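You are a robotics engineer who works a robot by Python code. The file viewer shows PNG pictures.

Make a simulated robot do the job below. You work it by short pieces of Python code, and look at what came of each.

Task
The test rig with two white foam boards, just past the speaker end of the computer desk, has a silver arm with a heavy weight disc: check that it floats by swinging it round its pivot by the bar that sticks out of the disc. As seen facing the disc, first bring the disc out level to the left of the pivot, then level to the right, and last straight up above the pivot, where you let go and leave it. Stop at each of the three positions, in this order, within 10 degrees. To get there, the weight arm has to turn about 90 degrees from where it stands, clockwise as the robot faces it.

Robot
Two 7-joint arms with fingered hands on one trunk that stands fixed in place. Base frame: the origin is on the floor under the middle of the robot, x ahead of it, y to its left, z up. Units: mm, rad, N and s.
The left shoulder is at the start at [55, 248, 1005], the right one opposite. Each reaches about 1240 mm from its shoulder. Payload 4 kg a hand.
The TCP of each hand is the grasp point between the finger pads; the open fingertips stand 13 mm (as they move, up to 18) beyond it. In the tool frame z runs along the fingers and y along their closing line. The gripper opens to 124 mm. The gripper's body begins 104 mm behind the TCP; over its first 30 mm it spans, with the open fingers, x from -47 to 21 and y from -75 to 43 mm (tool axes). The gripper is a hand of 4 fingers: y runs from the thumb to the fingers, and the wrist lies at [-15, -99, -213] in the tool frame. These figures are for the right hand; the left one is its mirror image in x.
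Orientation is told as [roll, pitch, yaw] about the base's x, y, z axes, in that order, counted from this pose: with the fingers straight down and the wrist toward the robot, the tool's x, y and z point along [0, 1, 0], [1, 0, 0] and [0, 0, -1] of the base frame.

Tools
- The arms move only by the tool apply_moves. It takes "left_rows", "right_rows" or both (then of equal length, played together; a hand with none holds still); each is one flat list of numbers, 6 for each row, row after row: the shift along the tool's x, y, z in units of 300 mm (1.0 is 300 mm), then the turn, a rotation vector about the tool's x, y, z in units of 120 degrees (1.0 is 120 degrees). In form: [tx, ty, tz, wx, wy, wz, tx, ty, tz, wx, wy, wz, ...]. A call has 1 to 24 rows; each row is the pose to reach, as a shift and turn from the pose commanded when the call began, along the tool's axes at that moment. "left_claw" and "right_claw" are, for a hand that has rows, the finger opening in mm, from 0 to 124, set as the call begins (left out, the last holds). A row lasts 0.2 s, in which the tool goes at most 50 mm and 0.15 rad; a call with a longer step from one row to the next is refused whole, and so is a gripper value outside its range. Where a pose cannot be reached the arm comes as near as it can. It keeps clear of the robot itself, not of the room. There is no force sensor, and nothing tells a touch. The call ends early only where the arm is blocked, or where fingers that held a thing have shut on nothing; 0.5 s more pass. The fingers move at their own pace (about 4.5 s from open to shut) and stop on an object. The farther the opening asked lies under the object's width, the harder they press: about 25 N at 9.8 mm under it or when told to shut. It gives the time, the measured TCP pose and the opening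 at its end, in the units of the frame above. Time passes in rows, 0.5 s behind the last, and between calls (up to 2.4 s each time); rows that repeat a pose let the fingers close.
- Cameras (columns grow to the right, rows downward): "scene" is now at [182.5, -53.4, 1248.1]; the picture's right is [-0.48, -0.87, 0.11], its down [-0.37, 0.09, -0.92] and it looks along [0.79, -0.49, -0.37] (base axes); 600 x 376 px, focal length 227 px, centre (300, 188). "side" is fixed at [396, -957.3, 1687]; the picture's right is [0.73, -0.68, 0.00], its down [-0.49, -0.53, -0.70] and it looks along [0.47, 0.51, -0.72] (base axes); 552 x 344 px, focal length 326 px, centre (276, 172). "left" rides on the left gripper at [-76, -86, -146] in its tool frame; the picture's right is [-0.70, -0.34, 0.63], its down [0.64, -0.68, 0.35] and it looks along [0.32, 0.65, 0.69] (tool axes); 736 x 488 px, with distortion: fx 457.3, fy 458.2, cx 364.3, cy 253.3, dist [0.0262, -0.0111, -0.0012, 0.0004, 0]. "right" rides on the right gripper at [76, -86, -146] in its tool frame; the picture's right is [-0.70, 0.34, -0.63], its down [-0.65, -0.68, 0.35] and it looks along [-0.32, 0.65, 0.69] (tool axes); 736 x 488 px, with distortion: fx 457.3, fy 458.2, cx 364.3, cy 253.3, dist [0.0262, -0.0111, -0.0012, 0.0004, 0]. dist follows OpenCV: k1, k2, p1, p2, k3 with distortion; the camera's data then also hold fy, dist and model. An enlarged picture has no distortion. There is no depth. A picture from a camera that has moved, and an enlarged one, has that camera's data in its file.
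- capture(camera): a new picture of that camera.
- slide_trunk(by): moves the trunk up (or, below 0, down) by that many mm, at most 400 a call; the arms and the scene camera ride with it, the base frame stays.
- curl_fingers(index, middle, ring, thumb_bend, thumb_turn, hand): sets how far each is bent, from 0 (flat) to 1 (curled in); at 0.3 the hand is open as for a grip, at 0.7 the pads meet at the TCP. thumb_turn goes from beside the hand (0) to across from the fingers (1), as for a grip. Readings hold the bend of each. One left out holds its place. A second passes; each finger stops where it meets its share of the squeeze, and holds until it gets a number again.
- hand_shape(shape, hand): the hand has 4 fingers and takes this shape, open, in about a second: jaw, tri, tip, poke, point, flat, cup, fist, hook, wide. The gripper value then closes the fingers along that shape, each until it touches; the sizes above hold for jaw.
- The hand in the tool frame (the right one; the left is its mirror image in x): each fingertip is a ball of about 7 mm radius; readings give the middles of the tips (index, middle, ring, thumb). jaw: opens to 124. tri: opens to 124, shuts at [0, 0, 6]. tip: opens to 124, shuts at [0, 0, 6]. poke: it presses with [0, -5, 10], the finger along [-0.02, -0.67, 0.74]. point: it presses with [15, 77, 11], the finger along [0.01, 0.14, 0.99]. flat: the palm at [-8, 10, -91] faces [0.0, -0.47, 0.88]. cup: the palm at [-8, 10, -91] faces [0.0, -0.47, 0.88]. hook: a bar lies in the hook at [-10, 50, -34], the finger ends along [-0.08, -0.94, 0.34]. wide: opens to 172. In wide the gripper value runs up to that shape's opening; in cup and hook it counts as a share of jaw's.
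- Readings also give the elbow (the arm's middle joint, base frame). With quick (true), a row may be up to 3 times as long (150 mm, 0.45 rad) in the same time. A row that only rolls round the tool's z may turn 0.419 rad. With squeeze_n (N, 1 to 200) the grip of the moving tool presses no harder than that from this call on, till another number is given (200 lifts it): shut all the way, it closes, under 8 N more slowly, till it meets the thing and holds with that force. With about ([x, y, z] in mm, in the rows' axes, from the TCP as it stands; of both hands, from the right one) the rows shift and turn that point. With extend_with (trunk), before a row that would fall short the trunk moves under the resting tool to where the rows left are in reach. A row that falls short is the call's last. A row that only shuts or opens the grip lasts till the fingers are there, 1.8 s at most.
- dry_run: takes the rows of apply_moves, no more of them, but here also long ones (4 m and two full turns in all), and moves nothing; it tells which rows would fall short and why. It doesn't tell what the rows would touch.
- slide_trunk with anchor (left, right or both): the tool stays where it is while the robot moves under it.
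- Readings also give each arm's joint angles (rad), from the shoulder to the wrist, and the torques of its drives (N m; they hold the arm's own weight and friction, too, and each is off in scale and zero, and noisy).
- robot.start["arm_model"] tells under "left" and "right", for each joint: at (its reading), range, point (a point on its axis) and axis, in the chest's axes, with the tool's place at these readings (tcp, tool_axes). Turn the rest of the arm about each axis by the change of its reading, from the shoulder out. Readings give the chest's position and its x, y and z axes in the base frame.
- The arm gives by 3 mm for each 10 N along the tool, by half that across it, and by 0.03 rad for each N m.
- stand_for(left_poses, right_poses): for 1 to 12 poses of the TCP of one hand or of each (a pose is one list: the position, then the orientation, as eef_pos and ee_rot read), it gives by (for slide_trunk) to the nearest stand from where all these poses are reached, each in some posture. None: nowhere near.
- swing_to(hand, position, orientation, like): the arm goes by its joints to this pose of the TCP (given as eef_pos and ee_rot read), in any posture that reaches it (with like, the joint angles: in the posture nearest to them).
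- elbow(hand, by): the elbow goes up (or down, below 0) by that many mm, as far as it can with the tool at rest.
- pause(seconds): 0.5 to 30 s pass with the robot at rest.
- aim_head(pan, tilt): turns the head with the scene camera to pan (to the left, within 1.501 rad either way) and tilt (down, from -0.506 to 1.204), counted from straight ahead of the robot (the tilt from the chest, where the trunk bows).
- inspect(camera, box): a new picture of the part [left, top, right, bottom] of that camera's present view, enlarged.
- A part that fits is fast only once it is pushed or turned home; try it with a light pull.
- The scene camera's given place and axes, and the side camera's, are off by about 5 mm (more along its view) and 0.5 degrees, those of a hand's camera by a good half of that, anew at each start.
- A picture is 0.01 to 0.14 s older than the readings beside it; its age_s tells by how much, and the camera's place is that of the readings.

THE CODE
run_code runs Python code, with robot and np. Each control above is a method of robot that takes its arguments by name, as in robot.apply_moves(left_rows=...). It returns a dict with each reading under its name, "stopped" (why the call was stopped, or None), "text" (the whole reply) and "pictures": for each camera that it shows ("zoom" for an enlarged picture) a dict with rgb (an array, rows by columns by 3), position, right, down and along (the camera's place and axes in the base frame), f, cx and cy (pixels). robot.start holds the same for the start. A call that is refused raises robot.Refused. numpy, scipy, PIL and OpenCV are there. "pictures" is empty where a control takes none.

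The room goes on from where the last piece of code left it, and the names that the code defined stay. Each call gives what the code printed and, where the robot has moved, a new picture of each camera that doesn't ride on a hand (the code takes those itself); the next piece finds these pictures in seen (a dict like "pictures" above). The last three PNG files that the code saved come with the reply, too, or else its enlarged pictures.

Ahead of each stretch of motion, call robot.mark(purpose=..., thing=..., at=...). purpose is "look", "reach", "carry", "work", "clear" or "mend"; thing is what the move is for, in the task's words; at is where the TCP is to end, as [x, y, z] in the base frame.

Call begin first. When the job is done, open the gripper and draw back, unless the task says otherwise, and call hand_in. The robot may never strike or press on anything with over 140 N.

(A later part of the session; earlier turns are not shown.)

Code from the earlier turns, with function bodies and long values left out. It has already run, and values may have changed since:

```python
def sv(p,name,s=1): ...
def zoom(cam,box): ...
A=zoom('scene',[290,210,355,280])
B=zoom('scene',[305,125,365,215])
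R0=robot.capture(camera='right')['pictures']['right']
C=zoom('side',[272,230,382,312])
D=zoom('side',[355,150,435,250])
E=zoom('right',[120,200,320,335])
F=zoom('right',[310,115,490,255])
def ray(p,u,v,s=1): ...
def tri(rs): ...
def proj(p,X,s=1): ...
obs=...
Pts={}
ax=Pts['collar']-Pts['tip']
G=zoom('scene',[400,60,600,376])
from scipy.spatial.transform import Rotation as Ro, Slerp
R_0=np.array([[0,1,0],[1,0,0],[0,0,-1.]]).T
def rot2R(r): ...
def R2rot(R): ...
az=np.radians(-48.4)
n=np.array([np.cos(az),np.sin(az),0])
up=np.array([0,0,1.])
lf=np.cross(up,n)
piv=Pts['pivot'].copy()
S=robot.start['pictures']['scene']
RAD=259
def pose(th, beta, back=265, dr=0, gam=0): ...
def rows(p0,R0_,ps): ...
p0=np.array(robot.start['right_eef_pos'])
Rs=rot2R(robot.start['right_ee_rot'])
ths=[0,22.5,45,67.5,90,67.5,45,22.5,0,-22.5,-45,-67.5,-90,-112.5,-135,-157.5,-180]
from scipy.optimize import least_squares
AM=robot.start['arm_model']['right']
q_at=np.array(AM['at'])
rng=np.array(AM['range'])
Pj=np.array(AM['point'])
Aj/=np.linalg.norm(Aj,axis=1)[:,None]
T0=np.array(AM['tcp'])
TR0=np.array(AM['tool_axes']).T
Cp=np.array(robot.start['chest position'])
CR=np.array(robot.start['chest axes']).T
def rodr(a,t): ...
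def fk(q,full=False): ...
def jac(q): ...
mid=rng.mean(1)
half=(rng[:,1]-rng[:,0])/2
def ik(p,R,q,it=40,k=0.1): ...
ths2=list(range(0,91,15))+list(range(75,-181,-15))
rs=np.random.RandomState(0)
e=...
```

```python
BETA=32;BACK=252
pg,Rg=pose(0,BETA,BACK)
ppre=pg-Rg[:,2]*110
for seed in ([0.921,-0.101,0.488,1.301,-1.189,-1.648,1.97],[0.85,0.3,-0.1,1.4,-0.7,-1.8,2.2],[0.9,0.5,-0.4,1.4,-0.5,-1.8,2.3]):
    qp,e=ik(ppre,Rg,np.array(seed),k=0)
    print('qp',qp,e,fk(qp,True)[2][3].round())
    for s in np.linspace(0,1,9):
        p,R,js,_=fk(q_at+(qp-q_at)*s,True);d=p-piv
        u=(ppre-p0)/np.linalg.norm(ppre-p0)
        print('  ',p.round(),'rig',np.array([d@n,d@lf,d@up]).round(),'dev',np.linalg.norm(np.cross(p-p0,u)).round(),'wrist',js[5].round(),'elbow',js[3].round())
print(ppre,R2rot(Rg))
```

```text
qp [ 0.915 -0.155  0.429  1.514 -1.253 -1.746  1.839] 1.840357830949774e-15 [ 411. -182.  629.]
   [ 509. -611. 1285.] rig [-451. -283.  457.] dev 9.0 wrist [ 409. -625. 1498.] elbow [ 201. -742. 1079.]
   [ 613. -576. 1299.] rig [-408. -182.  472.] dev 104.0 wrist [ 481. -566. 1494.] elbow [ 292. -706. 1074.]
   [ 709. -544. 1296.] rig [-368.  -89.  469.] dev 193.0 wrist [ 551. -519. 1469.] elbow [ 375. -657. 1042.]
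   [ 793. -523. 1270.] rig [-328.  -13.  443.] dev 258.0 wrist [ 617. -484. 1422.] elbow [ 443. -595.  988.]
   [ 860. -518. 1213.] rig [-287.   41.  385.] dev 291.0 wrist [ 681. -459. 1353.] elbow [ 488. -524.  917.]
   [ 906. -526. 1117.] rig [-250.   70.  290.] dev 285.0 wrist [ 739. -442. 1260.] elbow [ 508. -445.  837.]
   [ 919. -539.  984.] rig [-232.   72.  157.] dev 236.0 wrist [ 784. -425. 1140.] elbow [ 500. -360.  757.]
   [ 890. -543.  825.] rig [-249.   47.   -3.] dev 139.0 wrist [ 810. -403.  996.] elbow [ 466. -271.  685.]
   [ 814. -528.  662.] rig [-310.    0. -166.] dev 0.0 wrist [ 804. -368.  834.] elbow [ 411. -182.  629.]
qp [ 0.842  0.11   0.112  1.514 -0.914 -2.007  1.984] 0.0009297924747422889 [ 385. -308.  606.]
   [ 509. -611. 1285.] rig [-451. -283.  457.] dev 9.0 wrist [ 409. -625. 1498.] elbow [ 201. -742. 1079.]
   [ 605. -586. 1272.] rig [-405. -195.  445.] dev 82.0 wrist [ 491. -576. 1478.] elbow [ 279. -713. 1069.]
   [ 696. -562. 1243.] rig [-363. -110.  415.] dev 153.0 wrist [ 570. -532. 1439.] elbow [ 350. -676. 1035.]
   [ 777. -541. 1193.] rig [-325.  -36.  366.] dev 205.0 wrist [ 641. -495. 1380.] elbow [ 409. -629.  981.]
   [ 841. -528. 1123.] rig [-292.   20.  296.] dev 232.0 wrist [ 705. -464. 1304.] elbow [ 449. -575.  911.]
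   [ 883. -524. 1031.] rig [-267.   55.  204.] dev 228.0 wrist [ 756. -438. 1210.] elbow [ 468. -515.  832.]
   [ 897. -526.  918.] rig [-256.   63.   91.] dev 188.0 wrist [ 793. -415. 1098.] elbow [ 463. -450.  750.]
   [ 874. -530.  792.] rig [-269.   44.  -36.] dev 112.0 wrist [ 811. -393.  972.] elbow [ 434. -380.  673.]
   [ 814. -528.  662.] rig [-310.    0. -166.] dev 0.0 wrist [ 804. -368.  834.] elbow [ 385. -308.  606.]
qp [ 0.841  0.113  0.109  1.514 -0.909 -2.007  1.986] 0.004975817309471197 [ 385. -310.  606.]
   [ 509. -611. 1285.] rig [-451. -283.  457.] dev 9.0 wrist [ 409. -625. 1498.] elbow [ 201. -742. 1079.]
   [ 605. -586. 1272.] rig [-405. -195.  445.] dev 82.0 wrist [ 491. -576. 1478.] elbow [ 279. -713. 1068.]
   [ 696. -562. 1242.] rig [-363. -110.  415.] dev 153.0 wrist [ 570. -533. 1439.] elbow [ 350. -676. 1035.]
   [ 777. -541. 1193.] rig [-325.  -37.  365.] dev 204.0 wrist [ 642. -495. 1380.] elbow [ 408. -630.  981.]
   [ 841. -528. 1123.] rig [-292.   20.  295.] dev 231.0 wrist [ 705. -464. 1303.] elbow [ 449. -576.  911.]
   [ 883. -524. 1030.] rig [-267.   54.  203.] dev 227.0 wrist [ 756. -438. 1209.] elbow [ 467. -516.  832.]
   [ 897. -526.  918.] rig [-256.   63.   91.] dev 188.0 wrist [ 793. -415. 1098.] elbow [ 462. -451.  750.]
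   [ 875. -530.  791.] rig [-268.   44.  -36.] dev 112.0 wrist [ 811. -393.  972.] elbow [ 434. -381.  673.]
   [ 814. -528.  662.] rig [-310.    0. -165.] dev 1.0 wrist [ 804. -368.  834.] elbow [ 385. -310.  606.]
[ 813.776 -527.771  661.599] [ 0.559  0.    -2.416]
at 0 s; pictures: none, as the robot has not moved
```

```python
robot.mark(purpose='reach',thing='bar that sticks out of the weight disc',at=[float(v) for v in pg])
try:
    r=robot.swing_to(hand='right',position=[float(v) for v in ppre],orientation=[float(v) for v in R2rot(Rg)],like=[0.88,-0.05,0.3,1.51,-1.12,-1.86,1.9])
    print(r['text'])
    R1=robot.capture(camera='right')['pictures']['right']; sv(R1,'R1.png',2)
except robot.Refused as ex: print('refused',ex)
```

```text
time: 6.6
left_eef_pos: [889.6, -20.5, 1229.9]
left_ee_rot: [0.002, 0.001, 0.003]
left_finger_gap: 123.6
left_shape: jaw
left_bend: [0.3, 0.3, 0.3, 0.3, 0.98]
left_fingertips: [[-7.5, 68.6, 4.5], [8.6, 69.0, 4.9], [25.9, 69.5, 0.6], [-0.8, -68.1, 1.0]]
left_joint angles: [1.876, -0.021, -0.555, 1.11, 0.496, -1.993, 0.555]
left_joint torques: [40.86, -0.62, 4.43, 6.76, -0.19, 1.03, 0.01]
left_elbow: [571.5, 217.3, 1084.6]
right_eef_pos: [813.4, -527.4, 662.3]
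right_ee_rot: [0.558, -0.002, -2.41]
right_finger_gap: 123.9
right_shape: jaw
right_bend: [0.3, 0.3, 0.3, 0.3, 0.98]
right_fingertips: [[8.5, 69.7, 5.2], [-9.3, 69.3, 5.2], [-26.0, 70.2, -0.2], [-0.4, -69.6, 1.1]]
right_joint angles: [0.867, -0.042, 0.281, 1.539, -1.112, -1.873, 1.874]
right_joint torques: [40.96, 3.32, -3.59, 12.76, -0.83, 0.45, -0.05]
right_elbow: [395.9, -238.0, 611.4]
trunk travel left (down, up): [-174.0, 304.0]
chest position: [22.8, -1.5, 1011.8]
chest axes: [[0.9742, 0.0003, -0.2257], [0.0, 1.0, 0.0012], [0.2257, -0.0012, 0.9742]]
head pan, tilt: [-0.52, 0.178]
at 7 s; pictures: scene, side, R1.png
```

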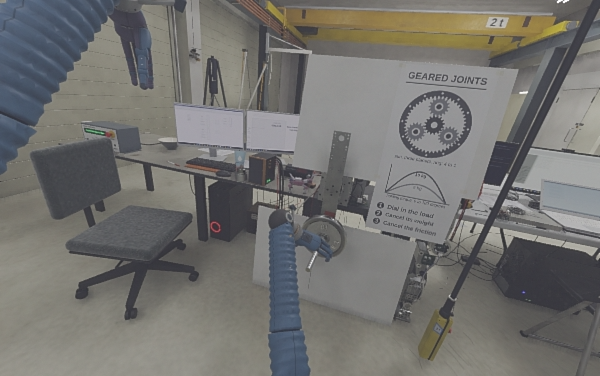

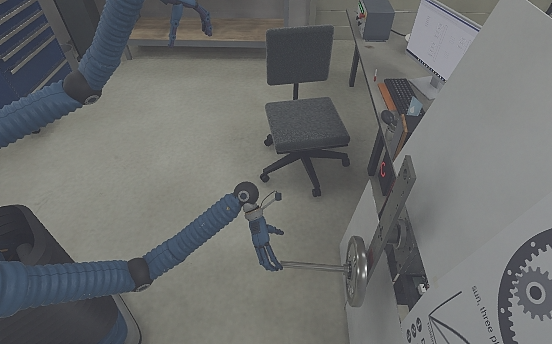

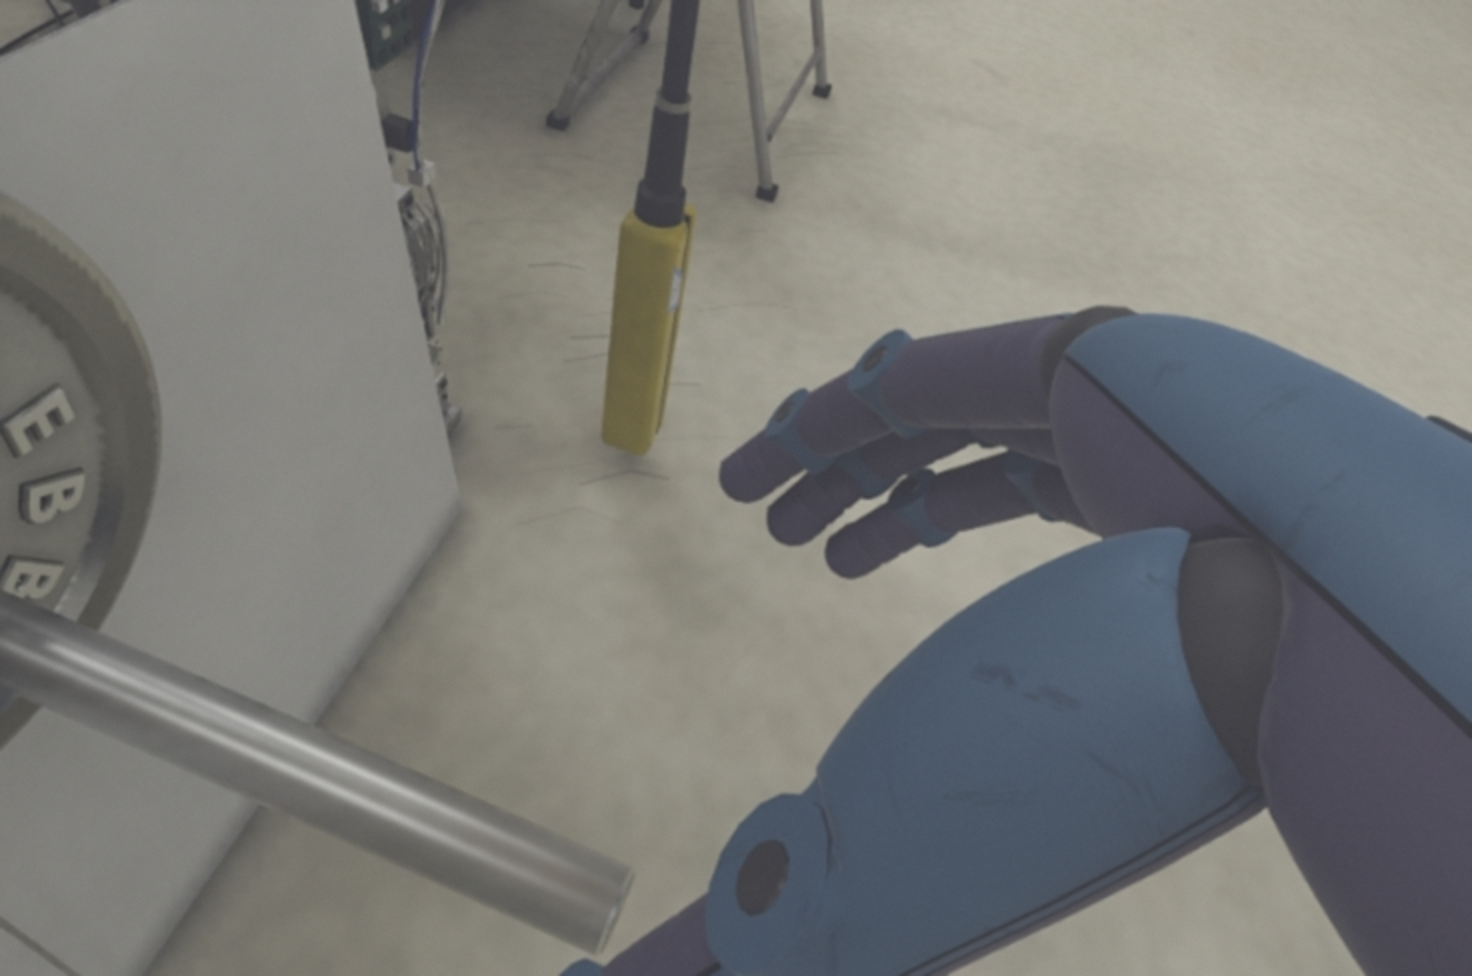

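```python
st1=r
print('pred tip',proj(R1,Pts['tip'],2))
print(tri([ray(p,u,v,2) for p,u,v in obs['tip']+[(R1,616,912)]]))
print('pendant',tri([ray(S,452,298),ray(R1,674,104,2)]))
p1=np.array(r['right_eef_pos']);Rr1=rot2R(r['right_ee_rot'])
tips=[p1+Rr1@np.array(t) for t in r['right_fingertips']]
H=zoom('side',[240,215,320,280]); sv(H,'H.png',2)
I=zoom('scene',[285,215,350,280]); sv(I,'I.png',2)
for t in tips: print(t,proj(R1,t,2),proj(H,t,2),proj(I,t,2))
print(proj(H,Pts['tip'],2),proj(I,Pts['tip'],2))
print({a:b for a,b in I.items() if a!='rgb'})
```

```text
pred tip [629.504 874.593]
(array([ 816.918, -525.886,  561.815]), [4.0, 4.7, 6.9, 5.3])
pendant (array([  489.192, -1138.968,   449.948]), [10.0, 10.0])
[ 768.192 -581.378  662.529] [741.606 462.157] [563.661 586.883] [717.059 465.079]
[ 758.388 -569.887  653.103] [789.712 509.601] [516.761 595.832] [702.688 511.363]
[ 746.338 -557.824  648.843] [849.256 541.99 ] [464.079 600.257] [692.619 551.214]
[ 865.351 -481.086  661.016] [ 492.451 1106.474] [567.908 217.349] [341.859 371.955]
[548.596 531.308] [489.572 634.06 ]
{'position': array([ 184.3,  -49.5, 1248. ]), 'right': array([-0.484, -0.868,  0.111]), 'down': array([-0.371,  0.089, -0.924]), 'along': array([ 0.792, -0.489, -0.365]), 'f': 1314.5, 'cx': 198.8, 'cy': -156.2, 'age_s': 0.018}
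at 7 s; pictures: H.png, I.png
```

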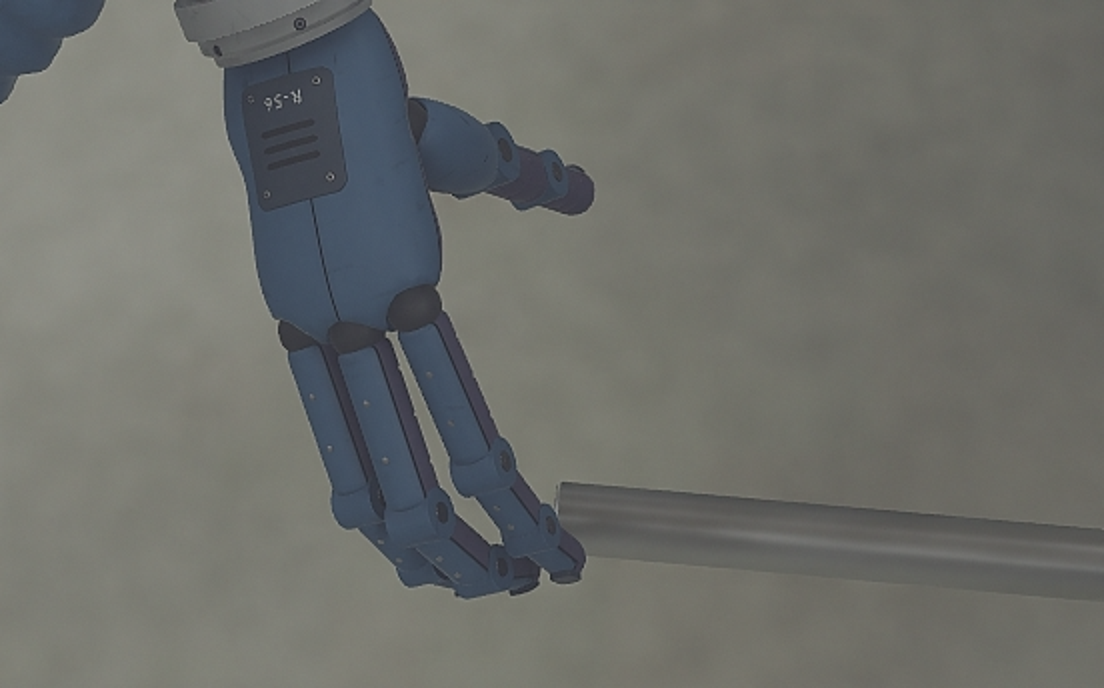

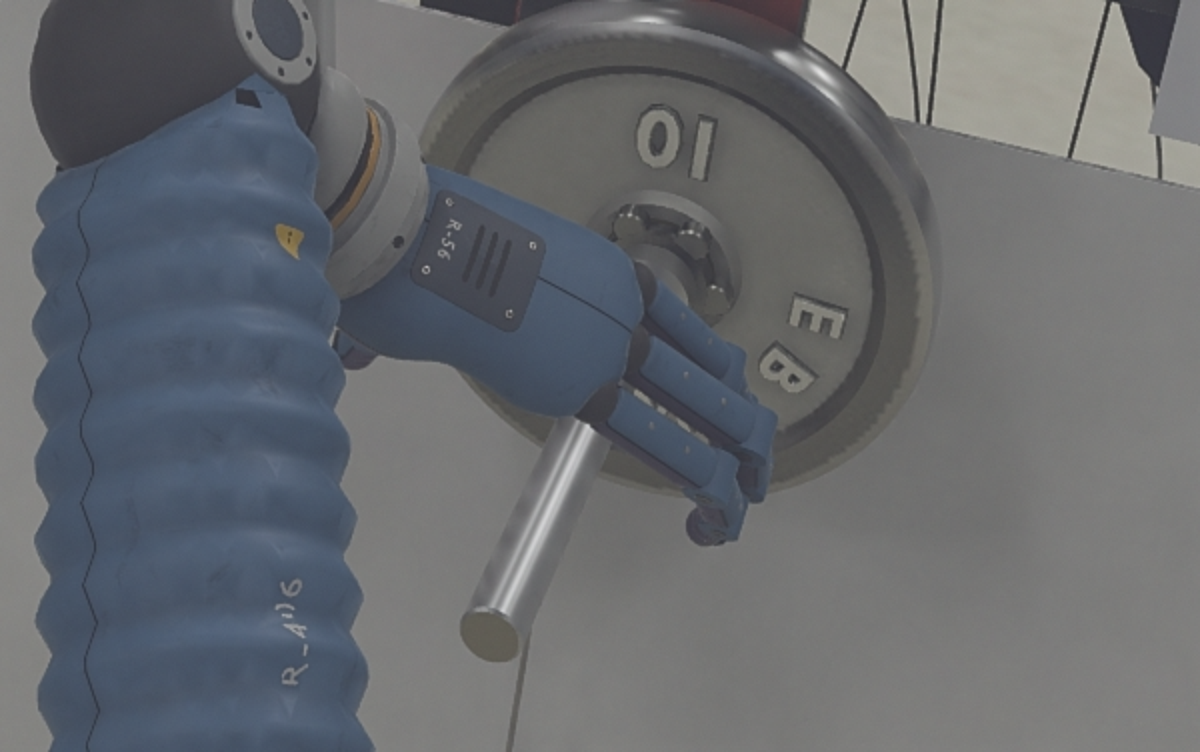

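```python
S2=robot.start['pictures']['side']
camid={id(A):0,id(B):0,id(I):0,id(G):0,id(S):0,id(C):1,id(D):1,id(H):1,id(S2):1,id(E):2,id(F):2,id(R0):2,id(R1):2}
def corr(p,c):
    M=np.c_[p['right'],p['down'],p['along']];q=dict(p)
    q['position']=p['position']+M@c[:3];M=M@Ro.from_rotvec(c[3:]).as_matrix()
    q['right'],q['down'],q['along']=M.T;return q
tips0=[p0+Rs@np.array(t) for t in robot.start['right_fingertips']]
pl=np.array(robot.start['left_eef_pos']);Rl=rot2R(robot.start['left_ee_rot'])
tipsl=[pl+Rl@np.array(t) for t in robot.start['left_fingertips']]
known=[(R1,746,475,tips[0],0.5),(R1,794,519,tips[1],0.5),(R1,852,552,tips[2],0.5),(F,540,862,tips0[0],0.7),
(H,567,560,tips[0],1.5),(H,521,572,tips[1],1.5),(H,577,194,tips[3],1.5),(I,706,526,tips[2],1.5),(I,355,349,tips[3],1.5),
(G,914,88,tips0[3],2),(S2,292,446,tips0[3],2),(S2,463,368,tips0[2],2),(S2,343,87,tipsl[3],3)]
obs2={k:list(v) for k,v in obs.items()};obs2['tip']+=[(R1,616,912),(I,490,636),(H,558,519)]
keys=list(obs2)
def resid(x):
    cs=x[:18].reshape(3,6);X=x[18:].reshape(-1,3);out=[]
    for i,s in enumerate((1,1,.6)): out+=list(cs[i]/(s*np.array([4,4,7,.007,.007,.007])))
    def one(p,u,v,P,sg):
        q=corr(p,cs[camid[id(p)]]);z=(P-q['position'])@q['along']
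        return list((proj(q,P,2)-[u,v])/2*z/p['f']/sg)
    for p,u,v,P,sg in known: out+=one(p,u,v,P,sg)
    for k,P in zip(keys,X):
        for p,u,v in obs2[k]: out+=one(p,u,v,P,1.0 if p is R1 else 2.0)
    return np.array(out)
sol=least_squares(resid,np.r_[np.zeros(18),np.concatenate([Pts[k] for k in keys])],x_scale='jac')
print(sol.cost,sol.x[:18].reshape(3,6));print(sol.fun[18:].round(1))
cov=np.linalg.inv(sol.jac.T@sol.jac);sd=np.sqrt(np.diag(cov))[18:].reshape(-1,3)
P2=dict(zip(keys,sol.x[18:].reshape(-1,3)))
for k,s in zip(keys,sd): d=P2[k]-P2['pivot'];print(k,P2[k].round(1),s.round(1),np.array([d@n,d@lf,d@up]).round(1))
```

```text
13.14030668649415 [[-0.674  4.414  8.282 -0.006 -0.002  0.006]
 [ 1.82   2.778  7.256 -0.006 -0.004 -0.005]
 [-0.062 -2.43   1.978  0.001 -0.002  0.001]]
[-1.1 -1.3 -0.9  0.4  0.2  0.2  2.5  0.3 -0.   0.4 -0.2 -0.3 -0.8 -0.6
  0.2  0.2 -0.6 -0.1 -0.3  0.6  0.4  0.2  0.4  0.7  0.4  1.   0.3  0.2
  0.2  0.1  0.5 -0.1  0.2  0.3  0.1 -0.  -0.1 -0.2 -0.  -0.3  0.2  0.4
 -0.4 -0.2  0.  -0.  -0.   0.2  0.1 -0.2  0.2 -0.1  0.2 -0.3 -0.3  0.1
  0.1  0.   0.1 -0.5 -0.3  0.4 -0.   0.   0.  -0.3 -0.   0.3 -0.1  0.
 -0.  -0.1  0.   0.2 -0.  -0.1 -0.   0.2 -0.  -0.1  0.  -0.1 -0.   0.1
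 -0.  -0.1  0.2  0.2  0.  -0.3]
tip [ 817.1 -526.2  552.9] [0.9 0.9 1.9] [-311.5   -0.3 -262.3]
collar [ 973.6 -702.   554.4] [2.5 1.6 3.4] [ -76.2    0.1 -260.9]
pivot [1024.1 -759.   815.2] [2.8 1.7 2.7] [0. 0. 0.]
hole [1022.3 -759.8 1082.3] [3.  1.8 2.1] [ -0.6  -1.9 267. ]
TL [1053.1 -733.2 1110.4] [3.2 1.8 2. ] [ -0.1  38.8 295.1]
h1 [1046.  -738.6 1100.1] [3.1 1.8 2. ] [ -0.7  29.8 284.9]
h5 [1045.7 -738.6  993. ] [3.  1.8 2.3] [ -0.9  29.7 177.8]
bL [1041.9 -742.2  815.3] [2.8 1.7 2.7] [-0.7 24.4  0. ]
bR [1005.5 -774.7  815.3] [2.7 1.7 2.7] [ -0.6 -24.4   0.1]
TR [ 993.3 -786.4 1111.1] [3.  2.1 2.2] [  0.1 -41.3 295.8]
at 7 s; pictures: none, as the robot has not moved
```

```python
cs=sol.x[:18].reshape(3,6)
J=zoom('right',[150,350,340,488]); sv(J,'J.png',2); camid[id(J)]=2
K=zoom('right',[340,200,460,300]); sv(K,'K.png',2); camid[id(K)]=2
from scipy.ndimage import map_coordinates, gaussian_filter
def edges(p,Pc):
    q=corr(p,cs[camid[id(p)]]);v=Pc-q['position'];w=np.cross(v,n);w/=np.linalg.norm(w)
    g=gaussian_filter(np.asarray(p['rgb'],float),(0.7,0.7,0));ss=np.arange(-20,20,0.05)
    prof=0
    for a in np.linspace(-6,6,13):
        uv=np.array([proj(q,Pc+w*s+n*a) for s in ss]);prof=prof+np.stack([map_coordinates(g[...,c],[uv[:,1],uv[:,0]],order=1) for c in range(3)],1)
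    d=gaussian_filter(np.linalg.norm(np.gradient(prof,axis=0),axis=1),3)
    lo=ss[np.argmax(d*(ss<-9))];hi=ss[np.argmax(d*(ss>9))];return round(lo,2),round(hi,2),round(hi-lo,2)
for name,p in (('J',J),('E',E),('C',C),('I',I)):
    print(name,[edges(p,P2['tip']+n*a) for a in (12,30,50)])
```

```text
J [(np.float64(-12.0), np.float64(12.65), np.float64(24.65)), (np.float64(-12.05), np.float64(12.55), np.float64(24.6)), (np.float64(-12.05), np.float64(12.6), np.float64(24.65))]
E [(np.float64(-12.2), np.float64(12.55), np.float64(24.75)), (np.float64(-12.35), np.float64(12.3), np.float64(24.65)), (np.float64(-12.3), np.float64(12.4), np.float64(24.7))]
C [(np.float64(-12.8), np.float64(11.85), np.float64(24.65)), (np.float64(-13.0), np.float64(11.8), np.float64(24.8)), (np.float64(-13.1), np.float64(11.7), np.float64(24.8))]
I [(np.float64(-12.5), np.float64(13.25), np.float64(25.75)), (np.float64(-12.85), np.float64(12.0), np.float64(24.85)), (np.float64(-12.75), np.float64(11.85), np.float64(24.6))]
at 7 s; pictures: J.png, K.png
```

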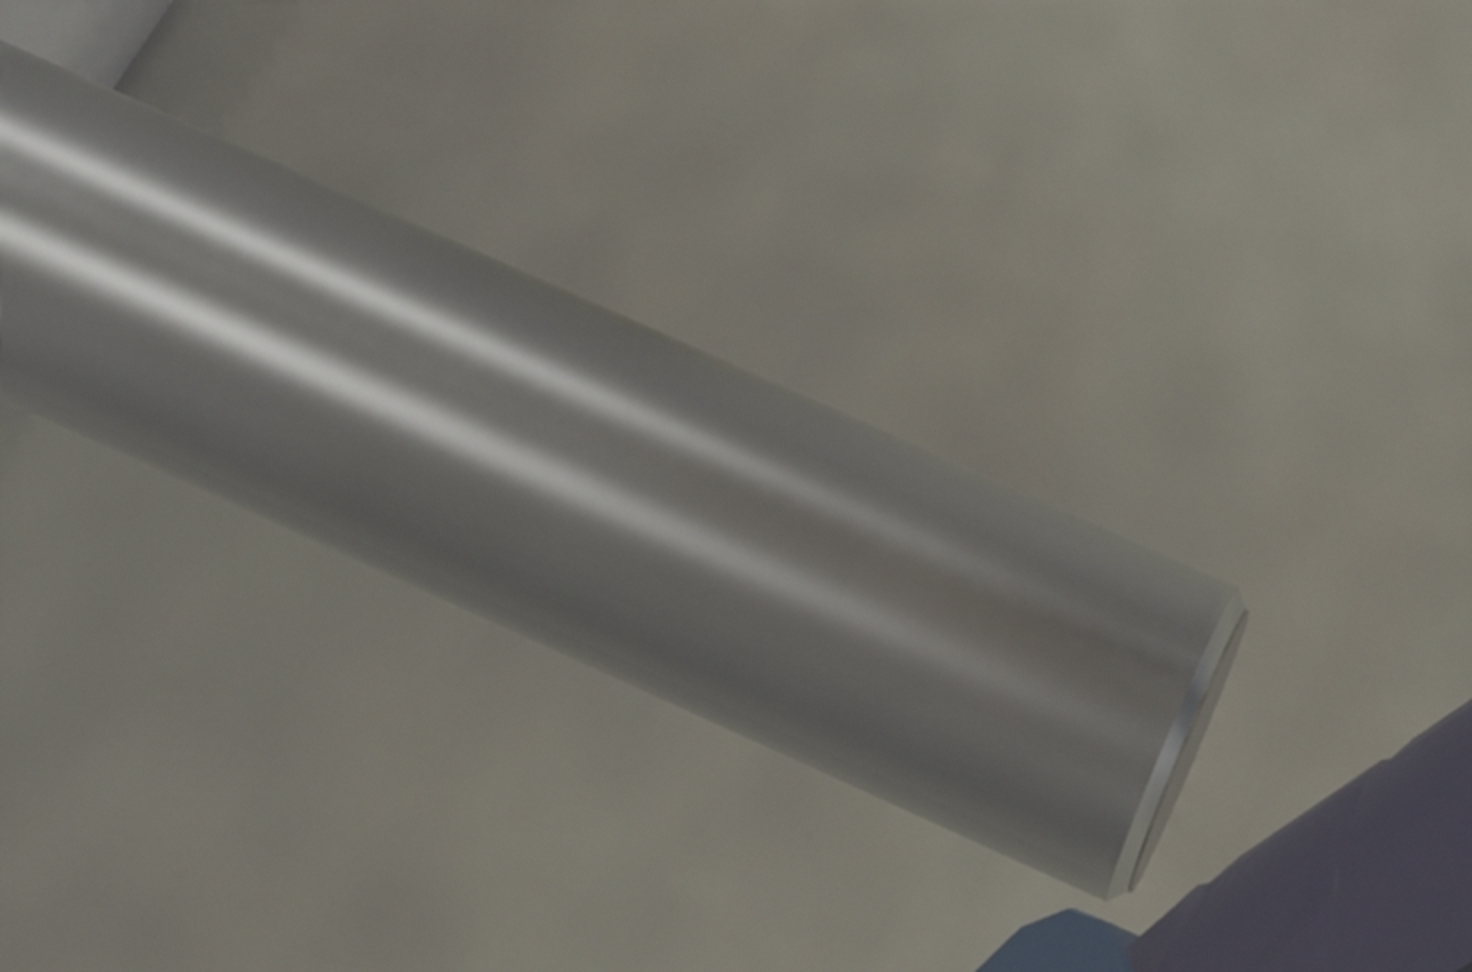

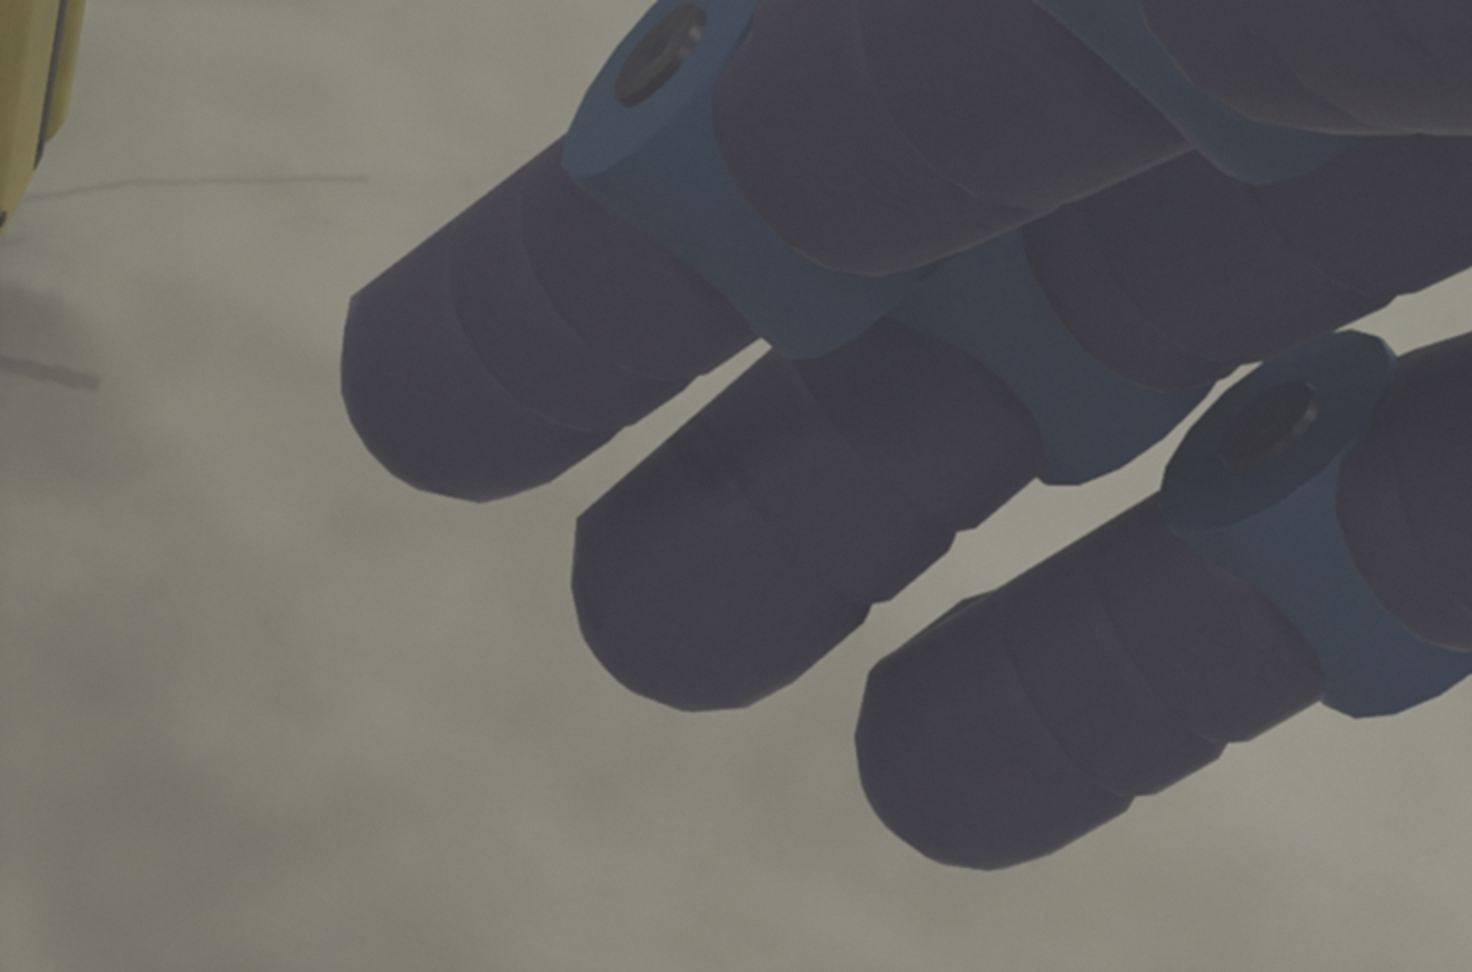

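```python
piv=np.array([1024.0,-759.1,815.0]);RAD=261.7;DR=-3
pc,Rc=ppre.copy(),Rg.copy()   # commanded pose
ps=[pose(t,BETA,BACK,DR) for t in [0,15,30,50,70,90,70,50,30,15,0,-15,-30,-45,-60,-75,-90,-105,-120,-135,-150,-165,-180]]
pe,Re=ps[-1];ps.append((pe-n*150-up*40,Re))
print(robot.dry_run(right_rows=rows(pc,Rc,ps))['text'])
qq=np.array(st1['right_joint angles'])
for p,R in ps:
    qq,e=ik(p,R,qq,it=12,k=0.0);js=fk(qq,True)[2];print(qq.round(2),round(e,3),js[3].round(),js[5].round())
```

```text
every row is in reach
right fingertips at the last pose, as now bent (base frame): [[815.0, -420.0, 1034.0], [805.0, -409.0, 1043.0], [795.0, -395.0, 1047.0], [706.0, -505.0, 1035.0]]
[ 0.89  0.01  0.34  1.25 -1.04 -1.7   2.08] 0.0 [ 403. -263.  617.] [ 847. -411.  729.]
[ 0.95 -0.05  0.41  1.24 -0.91 -1.64  2.16] 0.0 [ 425. -233.  638.] [ 861. -398.  758.]
[ 1.   -0.11  0.48  1.25 -0.77 -1.57  2.23] 0.0 [ 444. -207.  660.] [ 870. -391.  790.]
[ 1.08 -0.17  0.58  1.29 -0.59 -1.48  2.28] 0.0 [ 464. -176.  690.] [ 870. -391.  836.]
[ 1.14 -0.23  0.68  1.35 -0.38 -1.41  2.29] 0.0 [ 480. -150.  718.] [ 859. -401.  879.]
[ 1.21 -0.28  0.79  1.42 -0.15 -1.37  2.29] 0.0 [ 492. -129.  746.] [ 837. -420.  914.]
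[ 1.15 -0.23  0.69  1.35 -0.38 -1.41  2.29] 0.0 [ 481. -149.  720.] [ 859. -401.  879.]
[ 1.08 -0.18  0.59  1.29 -0.59 -1.48  2.27] 0.0 [ 465. -174.  691.] [ 870. -391.  836.]
[ 1.01 -0.12  0.5   1.25 -0.79 -1.56  2.22] 0.0 [ 445. -203.  662.] [ 870. -391.  790.]
[ 0.95 -0.06  0.42  1.24 -0.92 -1.63  2.16] 0.0 [ 426. -229.  639.] [ 861. -398.  758.]
[ 0.89 -0.    0.35  1.25 -1.05 -1.7   2.07] 0.0 [ 404. -259.  618.] [ 847. -411.  729.]
[ 0.83  0.07  0.27  1.27 -1.18 -1.75  1.96] 0.0 [ 378. -294.  598.] [ 828. -428.  706.]
[ 0.76  0.16  0.2   1.31 -1.3  -1.79  1.82] 0.0 [ 350. -334.  584.] [ 805. -448.  691.]
[ 0.7   0.25  0.13  1.36 -1.42 -1.8   1.66] 0.0 [ 320. -380.  576.] [ 780. -471.  684.]
[ 0.65  0.35  0.06  1.42 -1.53 -1.78  1.49] 0.0 [ 291. -428.  576.] [ 755. -493.  686.]
[ 0.6   0.46  0.    1.48 -1.63 -1.72  1.31] 0.0 [ 263. -478.  586.] [ 730. -515.  697.]
[ 0.57  0.57 -0.05  1.54 -1.7  -1.63  1.15] 0.0 [ 241. -526.  605.] [ 709. -534.  716.]
[ 0.56  0.68 -0.1   1.59 -1.74 -1.5   0.99] 0.0 [ 224. -570.  632.] [ 692. -549.  742.]
[ 0.56  0.78 -0.15  1.64 -1.77 -1.35  0.85] 0.0 [ 214. -608.  664.] [ 681. -559.  772.]
[ 0.59  0.87 -0.21  1.68 -1.77 -1.17  0.73] 0.0 [ 212. -639.  699.] [ 676. -563.  806.]
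[ 0.65  0.94 -0.28  1.7  -1.75 -0.96  0.6 ] 0.0 [ 218. -660.  732.] [ 677. -562.  840.]
[ 0.73  0.98 -0.35  1.71 -1.72 -0.74  0.47] 0.0 [ 232. -671.  758.] [ 685. -555.  872.]
[ 0.82  0.98 -0.42  1.7  -1.65 -0.49  0.3 ] 0.0 [ 253. -671.  775.] [ 699. -542.  901.]
[ 0.58  0.94 -0.33  2.03 -1.4  -0.57 -0.12] 0.0 [ 200. -659.  720.] [ 600. -430.  861.]
at 7 s; pictures: scene, side
```

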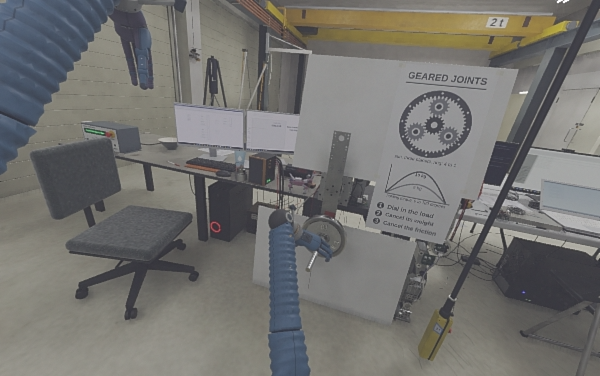

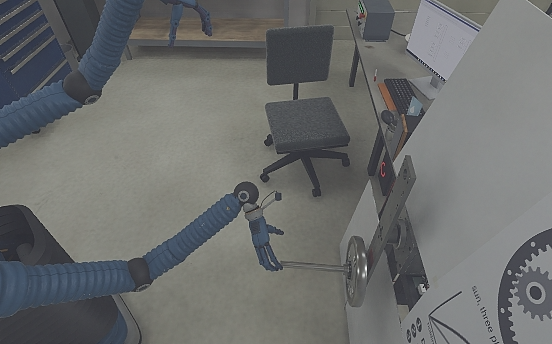

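```python
def show(r):
    for k in ('stopped','time','right_eef_pos','right_ee_rot','right_finger_gap','right_bend','right_fingertips','right_joint angles','right_joint torques','right_elbow'): print(k,r.get(k))
def go(ps,**kw):
    global pc,Rc
    r=robot.apply_moves(right_rows=rows(pc,Rc,ps),**kw)
    pc,Rc=ps[-1][0].copy(),ps[-1][1].copy()
    print('err tool',(Rc.T@(np.array(r['right_eef_pos'])-pc)).round(1),Ro.from_matrix(Rc.T@rot2R(r['right_ee_rot'])).as_rotvec().round(3),r['stopped'])
    return r
pg,Rg=pose(0,BETA,BACK,DR)
robot.mark(purpose='reach',thing='bar that sticks out of the weight disc',at=[float(v) for v in pg])
N=8;ss=[(1-np.cos(np.pi*i/N))/2 for i in range(1,N+1)]
ra=go([(pc+(pg-pc)*s,Rg) for s in ss],right_claw=45);show(ra)
if ra['stopped'] is None:
    rb=go([(pg,Rg)],right_claw=0);show(rb)
R2=robot.capture(camera='right')['pictures']['right']; sv(R2,'R2.png',2)
sv(zoom('side',[255,225,335,290]),'H2.png',2)
```

```text
err tool [-2.1 -0.5 -0.2] [ 0.001 -0.001 -0.005] None
stopped None
time 8.7
right_eef_pos [855.8, -568.9, 555.4]
right_ee_rot [0.558, -0.002, -2.411]
right_finger_gap 46.0
right_bend [0.58, 0.57, 0.56, 0.54, 1.0]
right_fingertips [[8.6, 27.2, 3.9], [-9.1, 27.4, 4.2], [-25.1, 29.9, -0.3], [0.1, -29.4, 7.0]]
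right_joint angles [0.867, 0.035, 0.286, 1.278, -0.993, -1.742, 2.08]
right_joint torques [42.24, 5.54, -2.06, 13.57, -0.85, 0.43, -0.03]
right_elbow [395.1, -276.8, 611.4]
err tool [-0.4 -1.2  0.6] [-0.    -0.    -0.007] None
stopped None
time 10.4
right_eef_pos [857.6, -569.8, 555.6]
right_ee_rot [0.558, -0.004, -2.41]
right_finger_gap 21.5
right_bend [0.64, 0.63, 0.64, 0.64, 1.0]
right_fingertips [[7.3, 17.9, 3.8], [-9.8, 18.0, 5.1], [-26.1, 16.5, 1.9], [0.5, -18.4, 6.7]]
right_joint angles [0.869, 0.035, 0.286, 1.274, -0.993, -1.738, 2.08]
right_joint torques [40.8, 6.21, -2.01, 13.41, -0.75, -0.03, -0.04]
right_elbow [400.9, -277.3, 614.0]
at 10 s; pictures: scene, side, R2.png, H2.png
```

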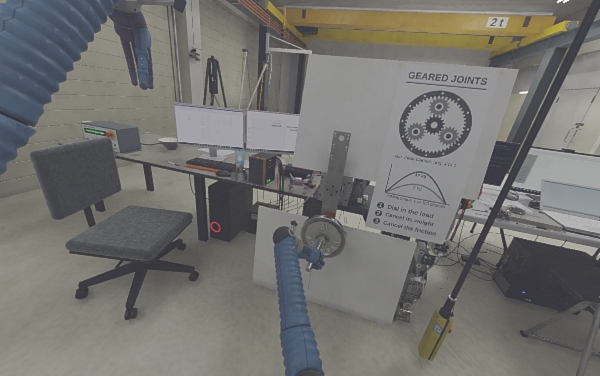

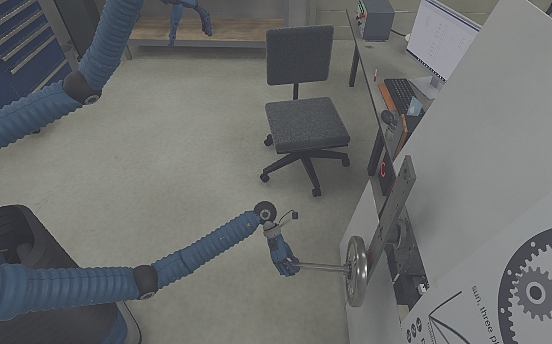

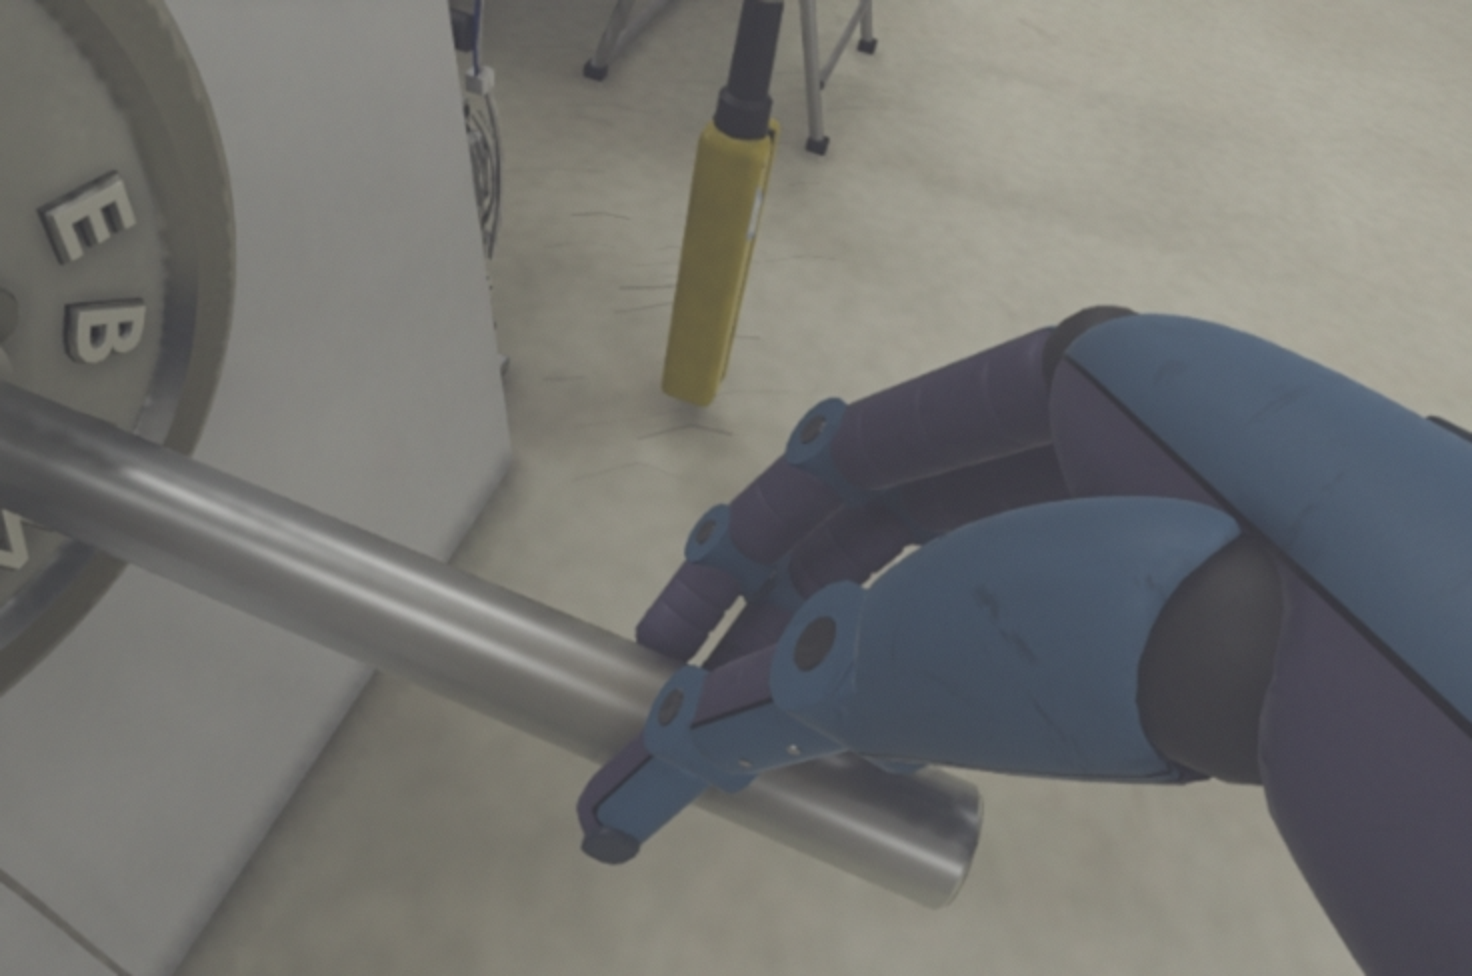

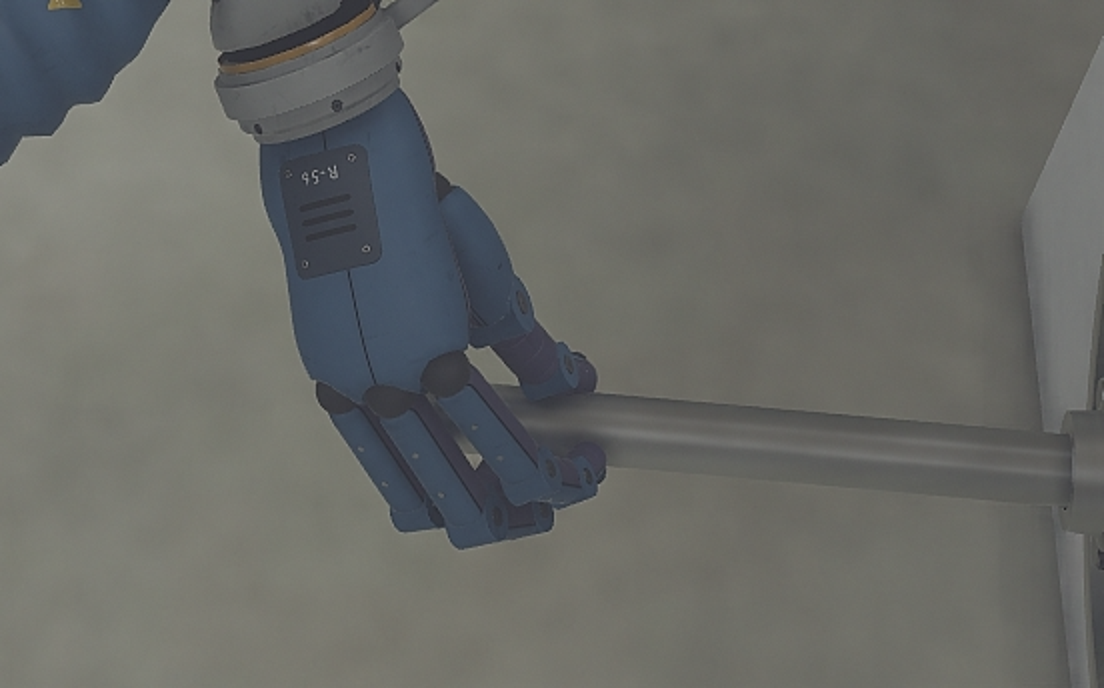

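```python
def arc(a,b,N,ramp):
    t=(np.arange(N)+0.5);v=np.minimum(1,np.minimum(t,N-t)/ramp);v=np.sin(v*np.pi/2)
    s=np.cumsum(v)/v.sum();th=a+(b-a)*s
    print('max step rad',np.radians(np.abs(np.diff(th)).max()))
    return th
th=arc(0,90,22,9)
ps=[pose(t,BETA,BACK,DR) for t in th]
robot.mark(purpose='work',thing='weight disc, by its bar, out level to the left of the pivot',at=[float(v) for v in ps[-1][0]])
rc=go(ps);show(rc)
R3=robot.capture(camera='right')['pictures']['right']; sv(R3,'R3.png',2)
M1=zoom('scene',[240,140,410,250]);sv(M1,'M1.png',2)
M2=zoom('side',[265,140,445,300]);sv(M2,'M2.png',2)
```

```text
max step rad 0.10151385784756395
err tool [ 1.  -1.  -2.6] [-0.     0.006 -0.002] None
stopped None
time 15.2
right_eef_pos [1047.7, -400.3, 816.0]
right_ee_rot [1.436, 1.569, -1.544]
right_finger_gap 21.5
right_bend [0.64, 0.63, 0.64, 0.63, 1.0]
right_fingertips [[7.9, 17.2, 4.4], [-9.8, 17.9, 5.3], [-25.3, 16.0, 0.1], [0.4, -17.4, 7.3]]
right_joint angles [1.026, -0.016, 0.361, 1.452, 0.15, -1.384, 2.648]
right_joint torques [48.84, 2.35, -5.05, 11.84, 1.07, 1.45, -0.3]
right_elbow [452.8, -252.6, 669.9]
at 15 s; pictures: scene, side, R3.png, M1.png, M2.png
```

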